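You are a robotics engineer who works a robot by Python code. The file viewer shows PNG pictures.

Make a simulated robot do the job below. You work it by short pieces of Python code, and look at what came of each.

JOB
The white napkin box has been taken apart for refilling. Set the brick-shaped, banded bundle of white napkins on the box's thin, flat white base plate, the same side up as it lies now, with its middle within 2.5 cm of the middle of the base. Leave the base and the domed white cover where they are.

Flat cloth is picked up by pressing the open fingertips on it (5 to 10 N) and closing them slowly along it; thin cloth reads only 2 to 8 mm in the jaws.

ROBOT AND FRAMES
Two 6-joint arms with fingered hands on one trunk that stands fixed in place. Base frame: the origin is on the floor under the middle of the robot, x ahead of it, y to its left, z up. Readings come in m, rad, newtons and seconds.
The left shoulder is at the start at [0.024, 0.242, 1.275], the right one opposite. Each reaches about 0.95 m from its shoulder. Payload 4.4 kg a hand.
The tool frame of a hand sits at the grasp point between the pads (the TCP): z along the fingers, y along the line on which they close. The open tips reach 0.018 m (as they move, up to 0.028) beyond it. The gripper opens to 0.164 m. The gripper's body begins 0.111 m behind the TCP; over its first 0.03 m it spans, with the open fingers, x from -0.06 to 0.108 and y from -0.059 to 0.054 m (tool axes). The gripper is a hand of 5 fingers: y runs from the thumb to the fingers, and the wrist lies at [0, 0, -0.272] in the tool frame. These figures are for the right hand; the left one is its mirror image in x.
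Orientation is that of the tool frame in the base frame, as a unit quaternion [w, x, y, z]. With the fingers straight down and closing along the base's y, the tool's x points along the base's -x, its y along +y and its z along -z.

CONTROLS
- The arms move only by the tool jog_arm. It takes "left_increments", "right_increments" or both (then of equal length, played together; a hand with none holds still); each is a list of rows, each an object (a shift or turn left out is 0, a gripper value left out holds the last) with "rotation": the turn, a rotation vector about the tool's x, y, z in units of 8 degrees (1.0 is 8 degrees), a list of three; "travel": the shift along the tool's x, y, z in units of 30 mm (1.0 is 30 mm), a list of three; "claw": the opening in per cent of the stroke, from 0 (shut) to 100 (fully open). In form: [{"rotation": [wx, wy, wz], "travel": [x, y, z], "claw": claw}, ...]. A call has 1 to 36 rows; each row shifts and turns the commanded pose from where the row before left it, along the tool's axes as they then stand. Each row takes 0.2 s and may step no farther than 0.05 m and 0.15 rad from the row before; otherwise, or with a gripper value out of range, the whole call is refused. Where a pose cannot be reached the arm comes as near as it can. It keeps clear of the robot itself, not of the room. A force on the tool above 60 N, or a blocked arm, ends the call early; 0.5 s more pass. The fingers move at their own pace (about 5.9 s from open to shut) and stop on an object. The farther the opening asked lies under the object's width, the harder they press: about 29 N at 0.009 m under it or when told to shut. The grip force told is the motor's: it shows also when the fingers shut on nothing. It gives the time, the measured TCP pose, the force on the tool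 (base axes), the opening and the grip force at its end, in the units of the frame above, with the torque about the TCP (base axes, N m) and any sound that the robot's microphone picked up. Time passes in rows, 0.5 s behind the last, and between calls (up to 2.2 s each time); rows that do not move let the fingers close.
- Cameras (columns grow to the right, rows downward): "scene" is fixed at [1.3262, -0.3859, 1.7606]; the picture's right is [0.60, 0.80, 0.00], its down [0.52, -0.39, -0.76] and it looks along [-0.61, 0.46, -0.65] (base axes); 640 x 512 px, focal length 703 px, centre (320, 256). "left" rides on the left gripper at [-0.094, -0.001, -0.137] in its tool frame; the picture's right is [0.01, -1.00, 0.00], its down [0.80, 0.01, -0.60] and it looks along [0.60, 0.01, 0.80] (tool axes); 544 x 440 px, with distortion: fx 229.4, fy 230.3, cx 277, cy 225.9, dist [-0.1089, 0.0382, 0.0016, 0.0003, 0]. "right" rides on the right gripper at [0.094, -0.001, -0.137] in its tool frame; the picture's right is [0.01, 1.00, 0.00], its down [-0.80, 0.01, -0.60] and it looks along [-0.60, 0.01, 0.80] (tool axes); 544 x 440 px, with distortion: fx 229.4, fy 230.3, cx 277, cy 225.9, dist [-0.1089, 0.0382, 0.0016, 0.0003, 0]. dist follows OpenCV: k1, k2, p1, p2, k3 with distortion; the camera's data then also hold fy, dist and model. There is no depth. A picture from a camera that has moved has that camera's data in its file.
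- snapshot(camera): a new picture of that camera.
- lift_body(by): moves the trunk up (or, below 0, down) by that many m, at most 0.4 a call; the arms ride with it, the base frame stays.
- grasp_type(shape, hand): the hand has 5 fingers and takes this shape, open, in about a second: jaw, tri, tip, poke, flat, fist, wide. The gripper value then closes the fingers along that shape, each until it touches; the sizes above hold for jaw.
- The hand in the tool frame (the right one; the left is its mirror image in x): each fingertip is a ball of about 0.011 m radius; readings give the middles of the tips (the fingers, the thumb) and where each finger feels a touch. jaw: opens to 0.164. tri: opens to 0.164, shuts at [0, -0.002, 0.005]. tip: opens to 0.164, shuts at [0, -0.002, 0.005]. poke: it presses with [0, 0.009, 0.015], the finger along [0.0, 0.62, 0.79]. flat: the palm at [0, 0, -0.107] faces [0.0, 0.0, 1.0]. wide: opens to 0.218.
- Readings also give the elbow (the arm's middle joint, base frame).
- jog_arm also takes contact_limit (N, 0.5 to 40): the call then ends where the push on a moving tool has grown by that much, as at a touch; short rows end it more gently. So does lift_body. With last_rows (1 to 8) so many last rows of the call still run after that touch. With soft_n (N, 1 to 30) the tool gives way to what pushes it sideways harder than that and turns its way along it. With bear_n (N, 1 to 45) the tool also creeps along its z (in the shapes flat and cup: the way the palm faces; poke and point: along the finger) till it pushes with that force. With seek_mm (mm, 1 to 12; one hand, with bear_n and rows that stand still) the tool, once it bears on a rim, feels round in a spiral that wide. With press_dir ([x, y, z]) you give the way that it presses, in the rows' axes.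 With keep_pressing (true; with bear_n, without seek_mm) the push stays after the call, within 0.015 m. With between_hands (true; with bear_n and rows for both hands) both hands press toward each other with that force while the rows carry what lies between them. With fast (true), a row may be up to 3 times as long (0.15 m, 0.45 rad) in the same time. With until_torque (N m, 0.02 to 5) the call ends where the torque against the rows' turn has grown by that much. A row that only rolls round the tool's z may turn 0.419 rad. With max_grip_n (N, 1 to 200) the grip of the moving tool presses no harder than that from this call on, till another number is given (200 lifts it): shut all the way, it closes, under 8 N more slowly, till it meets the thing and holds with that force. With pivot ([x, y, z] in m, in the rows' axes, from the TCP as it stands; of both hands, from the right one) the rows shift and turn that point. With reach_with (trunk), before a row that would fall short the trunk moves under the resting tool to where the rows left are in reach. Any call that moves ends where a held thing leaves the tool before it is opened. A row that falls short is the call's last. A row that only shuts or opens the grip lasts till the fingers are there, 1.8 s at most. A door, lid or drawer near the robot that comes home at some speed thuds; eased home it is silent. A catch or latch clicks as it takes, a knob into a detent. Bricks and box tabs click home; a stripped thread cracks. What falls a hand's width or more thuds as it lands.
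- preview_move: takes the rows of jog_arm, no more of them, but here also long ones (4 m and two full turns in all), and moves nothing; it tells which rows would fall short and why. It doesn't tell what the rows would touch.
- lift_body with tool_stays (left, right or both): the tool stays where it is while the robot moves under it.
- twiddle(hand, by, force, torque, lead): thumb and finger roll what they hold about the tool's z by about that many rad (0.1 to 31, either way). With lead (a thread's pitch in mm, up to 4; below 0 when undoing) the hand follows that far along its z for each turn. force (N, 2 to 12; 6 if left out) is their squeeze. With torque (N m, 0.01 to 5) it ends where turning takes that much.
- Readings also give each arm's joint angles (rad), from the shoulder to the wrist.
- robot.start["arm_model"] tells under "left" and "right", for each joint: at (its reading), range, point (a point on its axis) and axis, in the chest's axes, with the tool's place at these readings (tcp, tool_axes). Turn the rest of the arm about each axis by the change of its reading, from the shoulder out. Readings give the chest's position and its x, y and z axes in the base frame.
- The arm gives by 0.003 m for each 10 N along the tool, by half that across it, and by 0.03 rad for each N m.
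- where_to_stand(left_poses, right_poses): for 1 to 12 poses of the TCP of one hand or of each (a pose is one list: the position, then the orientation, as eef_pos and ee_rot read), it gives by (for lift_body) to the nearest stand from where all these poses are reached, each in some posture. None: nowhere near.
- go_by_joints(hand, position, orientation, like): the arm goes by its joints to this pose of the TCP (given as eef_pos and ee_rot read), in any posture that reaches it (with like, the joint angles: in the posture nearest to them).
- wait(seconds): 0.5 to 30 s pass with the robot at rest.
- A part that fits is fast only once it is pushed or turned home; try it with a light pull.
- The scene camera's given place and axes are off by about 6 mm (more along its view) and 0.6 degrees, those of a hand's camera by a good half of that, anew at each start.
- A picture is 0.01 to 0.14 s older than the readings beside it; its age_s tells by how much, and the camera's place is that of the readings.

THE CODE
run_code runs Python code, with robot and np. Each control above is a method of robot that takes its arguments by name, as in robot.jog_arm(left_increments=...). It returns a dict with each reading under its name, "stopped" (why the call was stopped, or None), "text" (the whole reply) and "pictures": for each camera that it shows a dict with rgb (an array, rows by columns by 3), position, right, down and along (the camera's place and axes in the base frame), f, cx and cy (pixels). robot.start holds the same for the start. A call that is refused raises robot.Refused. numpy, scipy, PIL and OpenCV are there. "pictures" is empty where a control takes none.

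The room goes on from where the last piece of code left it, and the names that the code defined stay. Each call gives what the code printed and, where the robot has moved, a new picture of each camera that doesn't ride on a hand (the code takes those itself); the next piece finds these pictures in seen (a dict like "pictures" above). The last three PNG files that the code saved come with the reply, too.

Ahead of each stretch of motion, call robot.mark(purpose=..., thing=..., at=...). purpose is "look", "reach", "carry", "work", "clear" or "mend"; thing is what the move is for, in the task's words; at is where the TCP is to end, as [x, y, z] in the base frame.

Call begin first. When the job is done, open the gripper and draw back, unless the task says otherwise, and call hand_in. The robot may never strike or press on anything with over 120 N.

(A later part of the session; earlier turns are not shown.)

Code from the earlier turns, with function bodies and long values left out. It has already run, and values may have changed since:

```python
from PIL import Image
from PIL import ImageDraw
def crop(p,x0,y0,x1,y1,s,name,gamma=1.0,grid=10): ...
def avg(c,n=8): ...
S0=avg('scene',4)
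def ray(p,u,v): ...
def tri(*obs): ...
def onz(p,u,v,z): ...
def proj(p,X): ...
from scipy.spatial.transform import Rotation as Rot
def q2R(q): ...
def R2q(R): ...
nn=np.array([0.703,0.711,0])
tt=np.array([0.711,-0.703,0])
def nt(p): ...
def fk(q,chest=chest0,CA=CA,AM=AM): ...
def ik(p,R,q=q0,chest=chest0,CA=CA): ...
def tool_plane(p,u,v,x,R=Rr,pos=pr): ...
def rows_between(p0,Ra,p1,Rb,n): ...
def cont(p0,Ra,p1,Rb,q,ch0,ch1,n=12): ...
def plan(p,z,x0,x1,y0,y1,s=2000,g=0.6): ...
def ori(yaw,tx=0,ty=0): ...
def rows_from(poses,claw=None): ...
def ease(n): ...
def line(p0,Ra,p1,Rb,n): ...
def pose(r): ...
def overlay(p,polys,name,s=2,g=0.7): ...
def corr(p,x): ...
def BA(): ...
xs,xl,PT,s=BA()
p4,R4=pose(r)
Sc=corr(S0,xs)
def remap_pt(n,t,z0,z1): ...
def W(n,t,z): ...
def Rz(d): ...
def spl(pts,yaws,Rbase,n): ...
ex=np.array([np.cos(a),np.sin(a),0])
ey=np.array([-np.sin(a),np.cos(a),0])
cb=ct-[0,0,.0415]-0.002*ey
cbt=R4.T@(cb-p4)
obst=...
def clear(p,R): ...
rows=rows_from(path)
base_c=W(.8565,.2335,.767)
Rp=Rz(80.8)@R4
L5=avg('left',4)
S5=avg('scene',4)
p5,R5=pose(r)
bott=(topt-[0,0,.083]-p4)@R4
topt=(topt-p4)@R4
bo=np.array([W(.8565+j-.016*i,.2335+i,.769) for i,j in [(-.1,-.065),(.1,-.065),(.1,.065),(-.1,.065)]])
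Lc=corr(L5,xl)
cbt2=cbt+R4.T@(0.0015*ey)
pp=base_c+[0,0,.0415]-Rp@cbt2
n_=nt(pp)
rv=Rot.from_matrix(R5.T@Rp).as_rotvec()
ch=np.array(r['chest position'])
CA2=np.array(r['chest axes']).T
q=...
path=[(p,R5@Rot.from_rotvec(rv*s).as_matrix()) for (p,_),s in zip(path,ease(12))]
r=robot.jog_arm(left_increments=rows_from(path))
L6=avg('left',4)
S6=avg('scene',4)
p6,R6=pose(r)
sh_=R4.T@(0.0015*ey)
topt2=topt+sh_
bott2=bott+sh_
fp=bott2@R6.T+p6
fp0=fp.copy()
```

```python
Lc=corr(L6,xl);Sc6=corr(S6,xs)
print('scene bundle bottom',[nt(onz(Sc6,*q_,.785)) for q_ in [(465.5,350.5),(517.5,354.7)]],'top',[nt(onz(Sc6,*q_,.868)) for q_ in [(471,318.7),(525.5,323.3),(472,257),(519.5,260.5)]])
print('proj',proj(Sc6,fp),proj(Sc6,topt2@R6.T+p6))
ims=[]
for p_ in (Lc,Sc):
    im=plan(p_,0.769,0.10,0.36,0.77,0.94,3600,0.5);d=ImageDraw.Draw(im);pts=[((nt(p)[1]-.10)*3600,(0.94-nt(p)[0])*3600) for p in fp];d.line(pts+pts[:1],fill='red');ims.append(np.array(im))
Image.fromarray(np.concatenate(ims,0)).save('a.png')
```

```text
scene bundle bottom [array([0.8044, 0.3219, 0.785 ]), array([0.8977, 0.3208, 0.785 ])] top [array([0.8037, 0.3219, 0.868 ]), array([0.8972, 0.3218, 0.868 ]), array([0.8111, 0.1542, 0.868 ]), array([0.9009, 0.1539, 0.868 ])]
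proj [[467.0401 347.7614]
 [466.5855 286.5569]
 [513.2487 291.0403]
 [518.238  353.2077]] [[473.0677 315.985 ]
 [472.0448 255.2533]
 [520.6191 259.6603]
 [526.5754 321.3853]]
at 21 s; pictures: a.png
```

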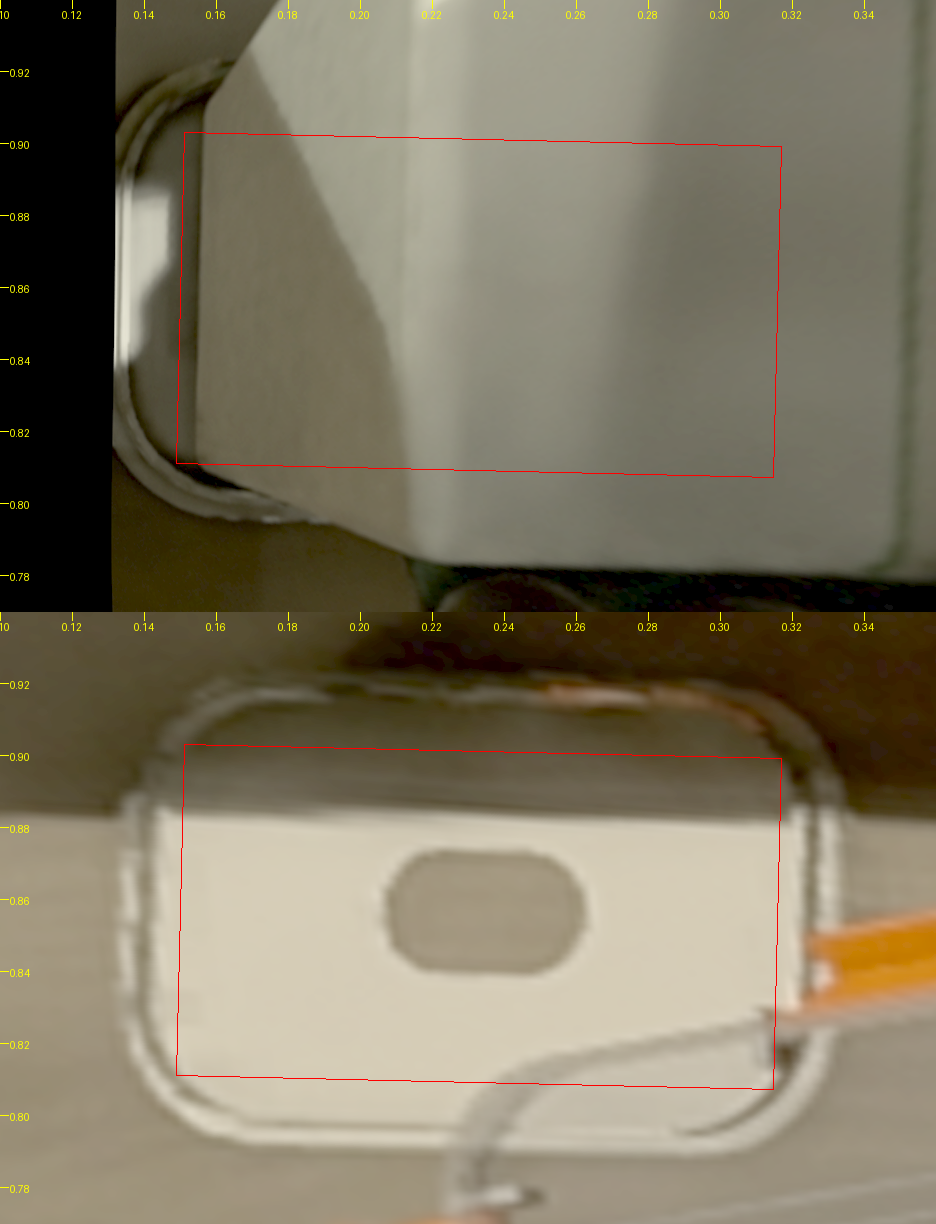

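```python
dxy=W(.0035,-.0042,0);Rq=Rz(0.3)@R6
pts=[(p6,R6),(p6+.5*dxy-[0,0,.002],Rq),(p6+dxy-[0,0,.005],Rq)]+[(p6+dxy-[0,0,z],Rq) for z in (.008,.011,.0135,.016,.018,.020,.022,.024,.026,.028)]
robot.mark(purpose="carry",thing="banded bundle of white napkins",at=list(map(float,p6+dxy-[0,0,.018])))
r=robot.jog_arm(left_increments=rows_from(pts),contact_limit=3.5);print(r['text'])
L7=avg('left',4);S7=avg('scene',4);p7,R7=pose(r);r7=r;print(nt(p7))
overlay(corr(L7,xl),[],'a.png');crop(S7,420,220,560,385,7,'b.png',0.55)
```

```text
time_s: 23.0
left_eef_pos: [0.763, 0.448, 0.8272]
left_ee_rot: [-0.02, 0.91, -0.367, 0.19]
left_wrist_force: [-0.6, 0.5, -1.3]
left_moment: [-0.02, -0.04, -0.01]
left_grip_width: 0.0911
left_grasp_force: 14.6
left_shape: jaw
left_fingertips: [[-0.0424, 0.0533, 0.0077], [-0.0142, 0.0532, 0.0071], [0.0144, 0.0538, 0.0071], [0.0433, 0.0539, 0.0071], [0.0002, -0.064, 0.0031]]
left_touch: [[-0.0427, 0.0444, 0.0075], [-0.014, 0.0445, 0.0081], [0.0137, 0.0451, 0.009], [0.0435, 0.0431, 0.0096], [0.0002, -0.0526, -0.0034]]
left_joint angles: [0.993, 0.656, 0.0, 0.784, -2.468, 1.457, 0.641]
left_elbow: [0.3408, 0.4018, 1.0349]
right_eef_pos: [0.6615, -0.2411, 0.8182]
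right_ee_rot: [-0.017, -0.001, 1.0, -0.001]
right_wrist_force: [0.2, -0.1, 0.7]
right_moment: [0.01, -0.03, 0.02]
right_grip_width: 0.164
right_grasp_force: 0.0
right_shape: jaw
right_fingertips: [[0.0434, 0.0931, 0.0072], [0.0142, 0.0927, 0.0069], [-0.0139, 0.0926, 0.0068], [-0.0432, 0.0937, 0.007], [-0.0001, -0.0959, 0.0042]]
right_joint angles: [0.99, 0.286, 0.0, 1.1, 0.328, -2.037, -1.4]
right_elbow: [0.3564, -0.2857, 0.9815]
left joints allow a turn about the tool's z of: [3.491, -2.269]
trunk travel left (down, up): [-0.407, 0.335]
chest position: [0.0241, 0.0004, 1.1542]
chest axes: [[0.9981, -0.0001, -0.0611], [0.0, 1.0, -0.0015], [0.0611, 0.0015, 0.9981]]
stopped in row 8 (left hand): the force on the tool changed by as much as was asked; the commanded pose now lies on the row's line, as far along as the tool got
[0.8549 0.2275 0.8272]
at 23 s; pictures: scene, a.png, b.png
```

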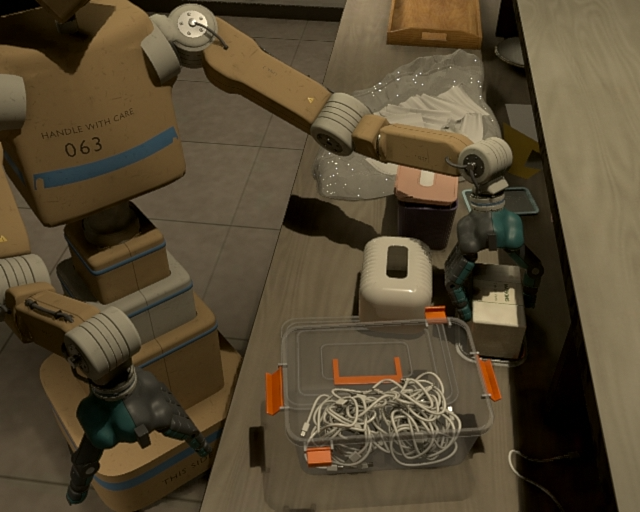

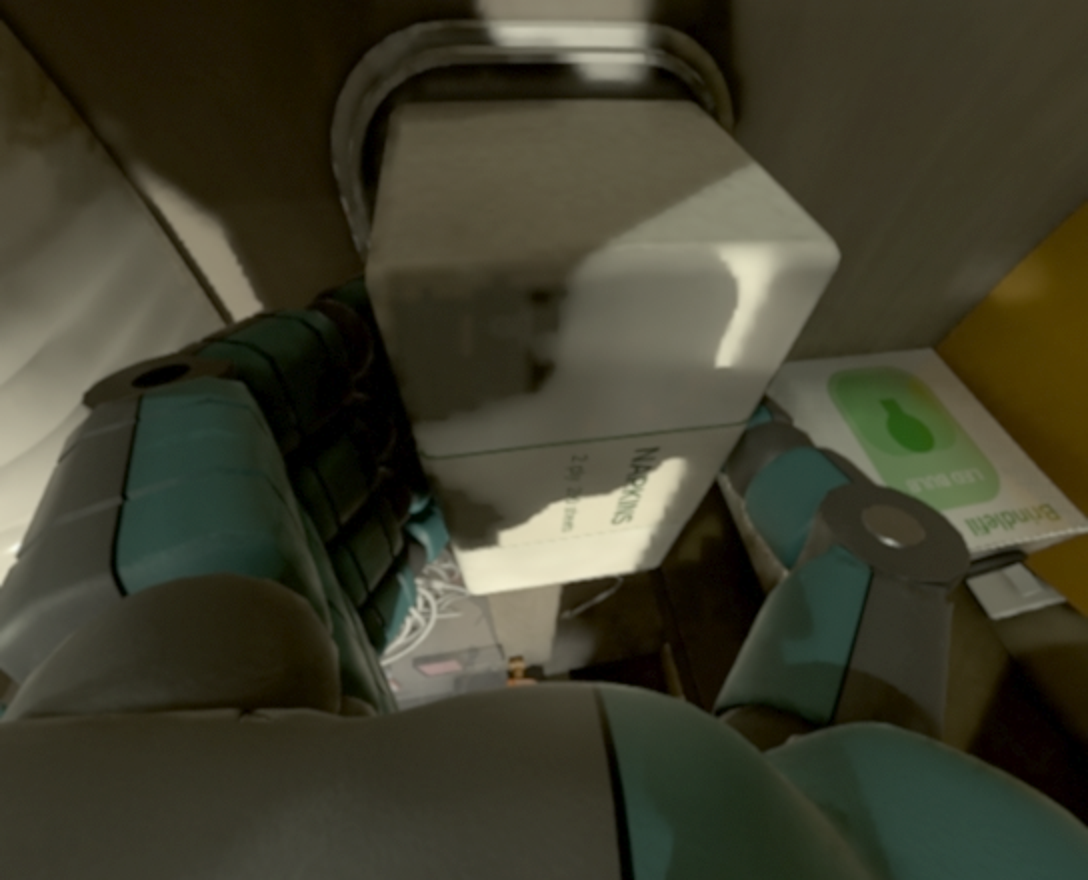

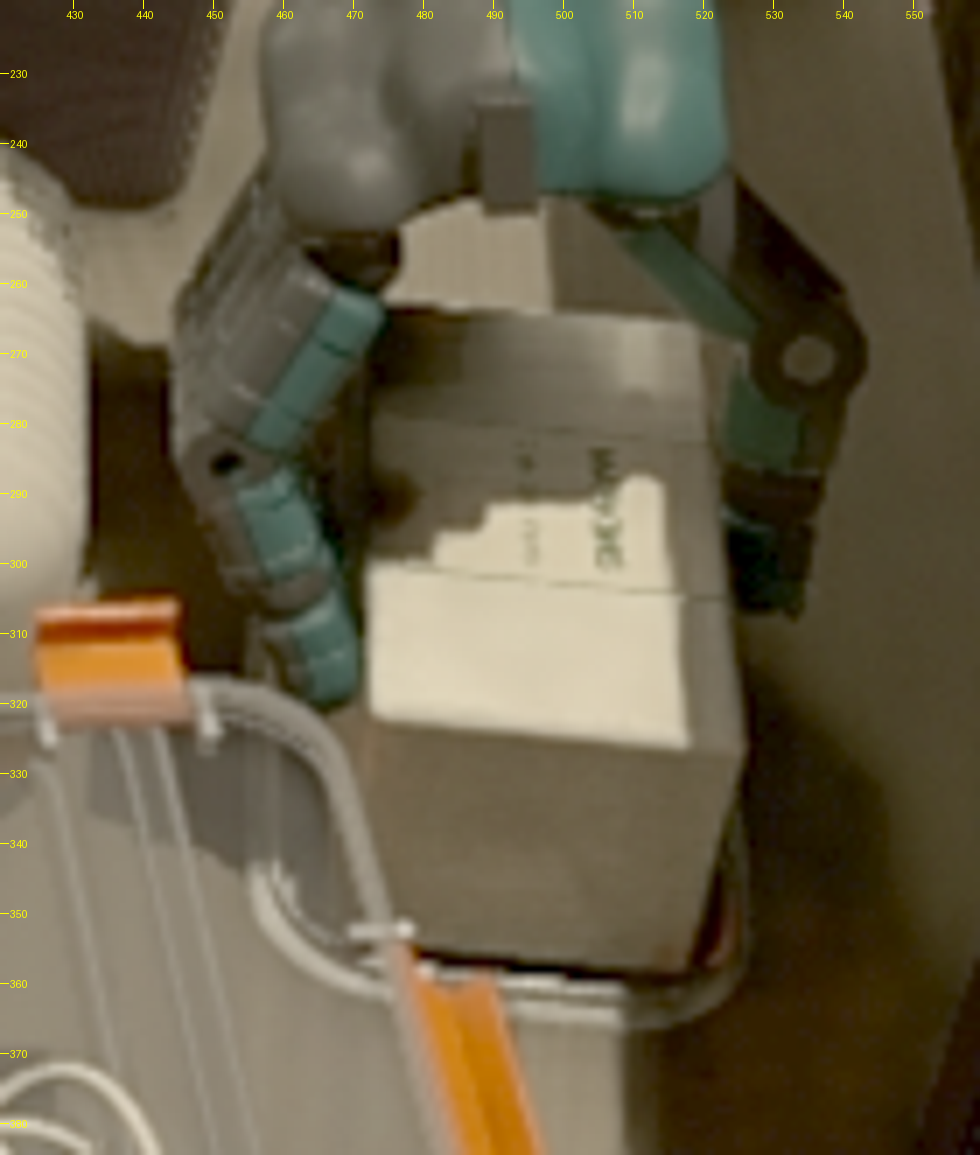

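```python
n7=nt(p7);pd=p7-[0,0,.001]
hand_o=np.array([[x,y,z] for x in(-.055,0,.055) for y,z in[(.082,.018),(.085,-.06),(.054,-.12),(-.059,-.12),(-.055,-.16)]]+[[0,-.087,.01],[0,-.089,-.055],[-.11,0,-.13]])
def clear2(p,R):
    X=hand_o@R.T+p;X=np.stack([X@nn,X@tt,X[:,2]],1)
    return {k:round(float(np.linalg.norm(np.maximum(0,np.maximum(np.array(a)-X,X-np.array(b))),axis=1).min()),3) for k,(a,b) in obst.items()}
end=W(.71,.195,.995)
path=spl([pd,W(n7[0]-.002,n7[1]-.003,.868),W(.838,.22,.908),W(.80,.212,.955),end],[0,0,0,0,-5],R7,16)
cs={k:min(clear2(p,R)[k] for p,R in path) for k in obst};print(cs)
rows=rows_from(path);pv=robot.preview_move(left_increments=rows)['text'];print(pv)
robot.mark(purpose="clear",thing="banded bundle of white napkins",at=list(map(float,end)))
r=robot.jog_arm(left_increments=rows_from([(p7,R7),(pd,R7)])+[{'claw':73}]);print(r['text'])
if r['left_grip_width']>0.115 and 'left_touch' not in r and min(cs.values())>=.012 and pv.startswith('every'):
    r=robot.jog_arm(left_increments=rows);print(r['text'])
L8=avg('left',4);S8=avg('scene',4)
overlay(corr(L8,xl),[(bo,'green')],'a.png');crop(S8,420,220,560,385,7,'b.png',0.55)
Image.fromarray(np.clip(np.abs(S8['rgb'].astype(int)-S0['rgb'])*4,0,255).astype(np.uint8)).resize((1280,1024)).save('c.png')
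```

```text
{'cover': 0.014, 'pink': 0.067, 'clear': 0.071, 'shelf': 0.012, 'bag': 0.215}
every row is in reach
left fingertips at the last pose, as now bent (base frame): [[0.575, 0.36, 0.966], [0.593, 0.339, 0.975], [0.609, 0.319, 0.984], [0.627, 0.297, 0.994], [0.684, 0.408, 1.005]]
time_s: 25.3
left_eef_pos: [0.7623, 0.4478, 0.827]
left_ee_rot: [-0.023, 0.911, -0.367, 0.189]
left_wrist_force: [0.1, 0.3, -0.2]
left_moment: [0.01, -0.03, 0.02]
left_grip_width: 0.1203
left_grasp_force: 0.0
left_shape: jaw
left_fingertips: [[-0.0433, 0.0706, 0.0078], [-0.0147, 0.0699, 0.0068], [0.0139, 0.0701, 0.0073], [0.043, 0.0698, 0.007], [-0.0005, -0.0738, 0.0042]]
left_joint angles: [0.986, 0.654, 0.0, 0.798, -2.47, 1.463, 0.646]
left_elbow: [0.3399, 0.4049, 1.036]
right_eef_pos: [0.6615, -0.2411, 0.8181]
right_ee_rot: [-0.017, -0.001, 1.0, -0.001]
right_wrist_force: [0.6, 0.1, 0.3]
right_moment: [-0.01, 0.0, 0.0]
right_grip_width: 0.164
right_grasp_force: 0.1
right_shape: jaw
right_fingertips: [[0.0434, 0.0931, 0.0072], [0.0142, 0.0927, 0.0069], [-0.0139, 0.0926, 0.0068], [-0.0432, 0.0937, 0.007], [-0.0001, -0.0959, 0.0042]]
right_joint angles: [0.99, 0.286, 0.0, 1.1, 0.328, -2.037, -1.4]
right_elbow: [0.3564, -0.2857, 0.9815]
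left joints allow a turn about the tool's z of: [3.491, -2.269]
trunk travel left (down, up): [-0.407, 0.335]
chest position: [0.024, 0.0003, 1.1542]
chest axes: [[0.9981, -0.0001, -0.0611], [0.0, 1.0, -0.0014], [0.0611, 0.0014, 0.9981]]
time_s: 29.0
left_eef_pos: [0.639, 0.3645, 0.9967]
left_ee_rot: [-0.013, 0.893, -0.407, 0.189]
left_wrist_force: [0.7, -0.3, -0.3]
left_moment: [0.01, 0.01, 0.01]
left_grip_width: 0.1203
left_grasp_force: 0.1
left_shape: jaw
left_fingertips: [[-0.0434, 0.0709, 0.0076], [-0.0138, 0.071, 0.0072], [0.0141, 0.0708, 0.007], [0.043, 0.0709, 0.0073], [-0.0005, -0.0738, 0.0042]]
left_joint angles: [0.871, 0.827, 0.0, 1.609, -2.168, 1.972, 1.077]
left_elbow: [0.2969, 0.4614, 1.0326]
right_eef_pos: [0.6616, -0.2411, 0.8182]
right_ee_rot: [-0.017, -0.001, 1.0, -0.001]
right_wrist_force: [0.1, 0.2, -0.5]
right_moment: [0.0, 0.01, -0.02]
right_grip_width: 0.164
right_grasp_force: 0.1
right_shape: jaw
right_fingertips: [[0.0434, 0.0931, 0.0072], [0.0142, 0.0927, 0.0069], [-0.0139, 0.0926, 0.0068], [-0.0432, 0.0937, 0.007], [-0.0001, -0.0959, 0.0042]]
right_joint angles: [0.991, 0.286, 0.0, 1.096, 0.328, -2.035, -1.401]
right_elbow: [0.3532, -0.2828, 0.9874]
left joints allow a turn about the tool's z of: [4.014, -1.92]
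trunk travel left (down, up): [-0.407, 0.335]
chest position: [0.0224, 0.0022, 1.1535]
chest axes: [[0.9982, -0.0001, -0.0604], [0.0, 1.0, -0.0014], [0.0604, 0.0014, 0.9982]]
at 29 s; pictures: scene, a.png, b.png, c.png
```

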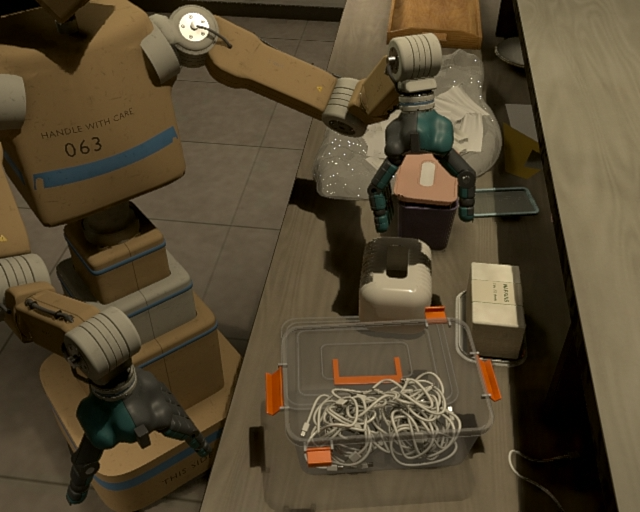

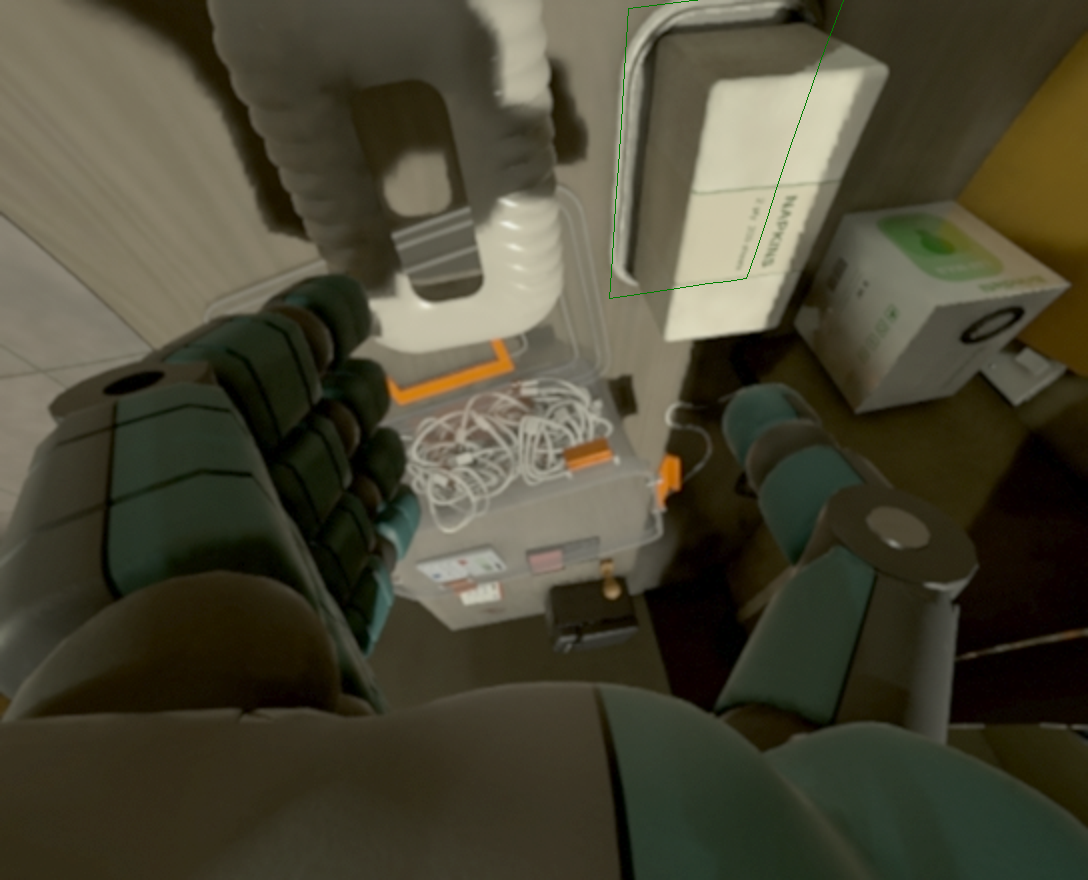

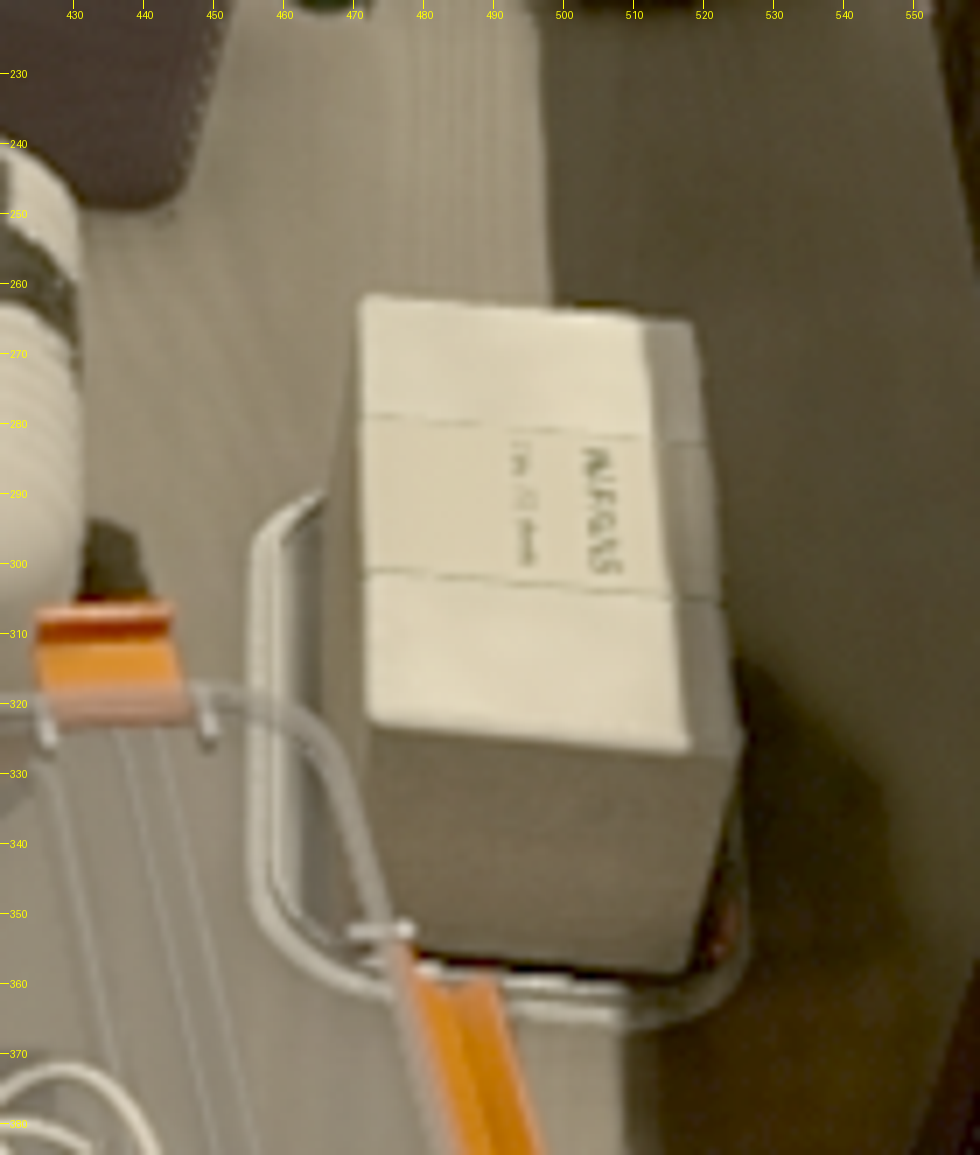

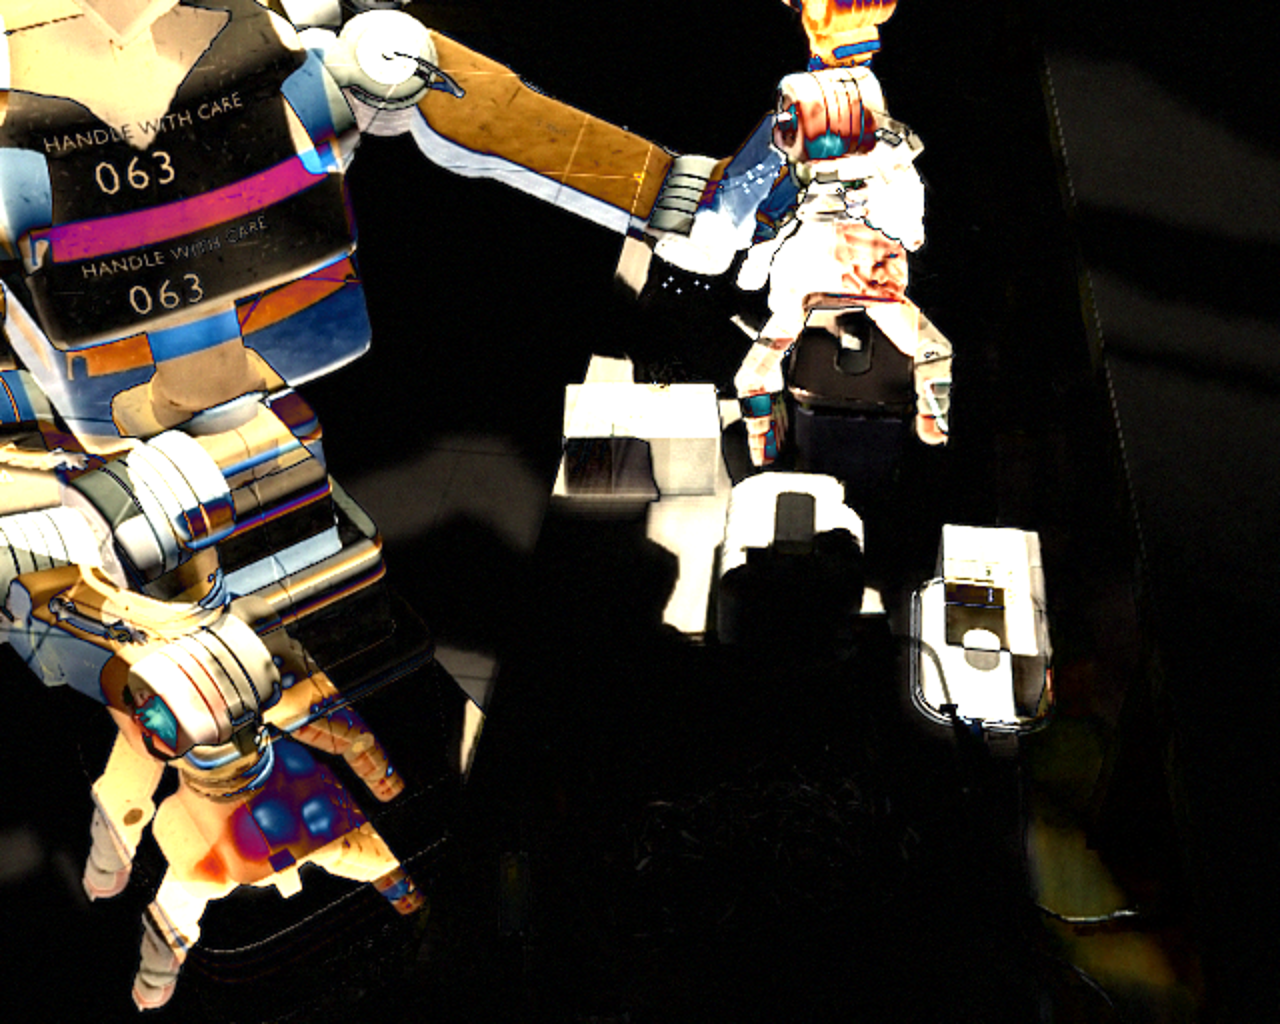

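```python
S8c=corr(S8,xs)
c=np.mean([onz(S8c,*q_,.852) for q_ in [(470.8,261.7),(518.5,265.3),(525.5,327.5),(471.7,323)]],0)
print('bundle',c,'offset from original base centre',np.linalg.norm((c-onz(Sc,490.5,324.7,.767))[:2]))
for nm,S in (('before',S0),('after',S8)):
    print(nm,S['rgb'][358:368,502].mean(1).round(),S['rgb'][310,452:461].mean(1).round())
```

```text
bundle [0.767  0.4444 0.852 ] offset from original base centre 0.0016333794840988113
before [156. 158. 138.  62.  88. 138. 105.  75.  71.  75.] [ 81.  82.  80.  76. 104. 154. 151. 112. 142.]
after [  4.   1.  53. 111.  61.  83. 126. 114.  80.  71.] [ 75.  73.  73. 106. 141. 135. 122. 145. 113.]
at 29 s; pictures: none, as the robot has not moved
```

Request:
hand_in()

```text
Handed in.
```

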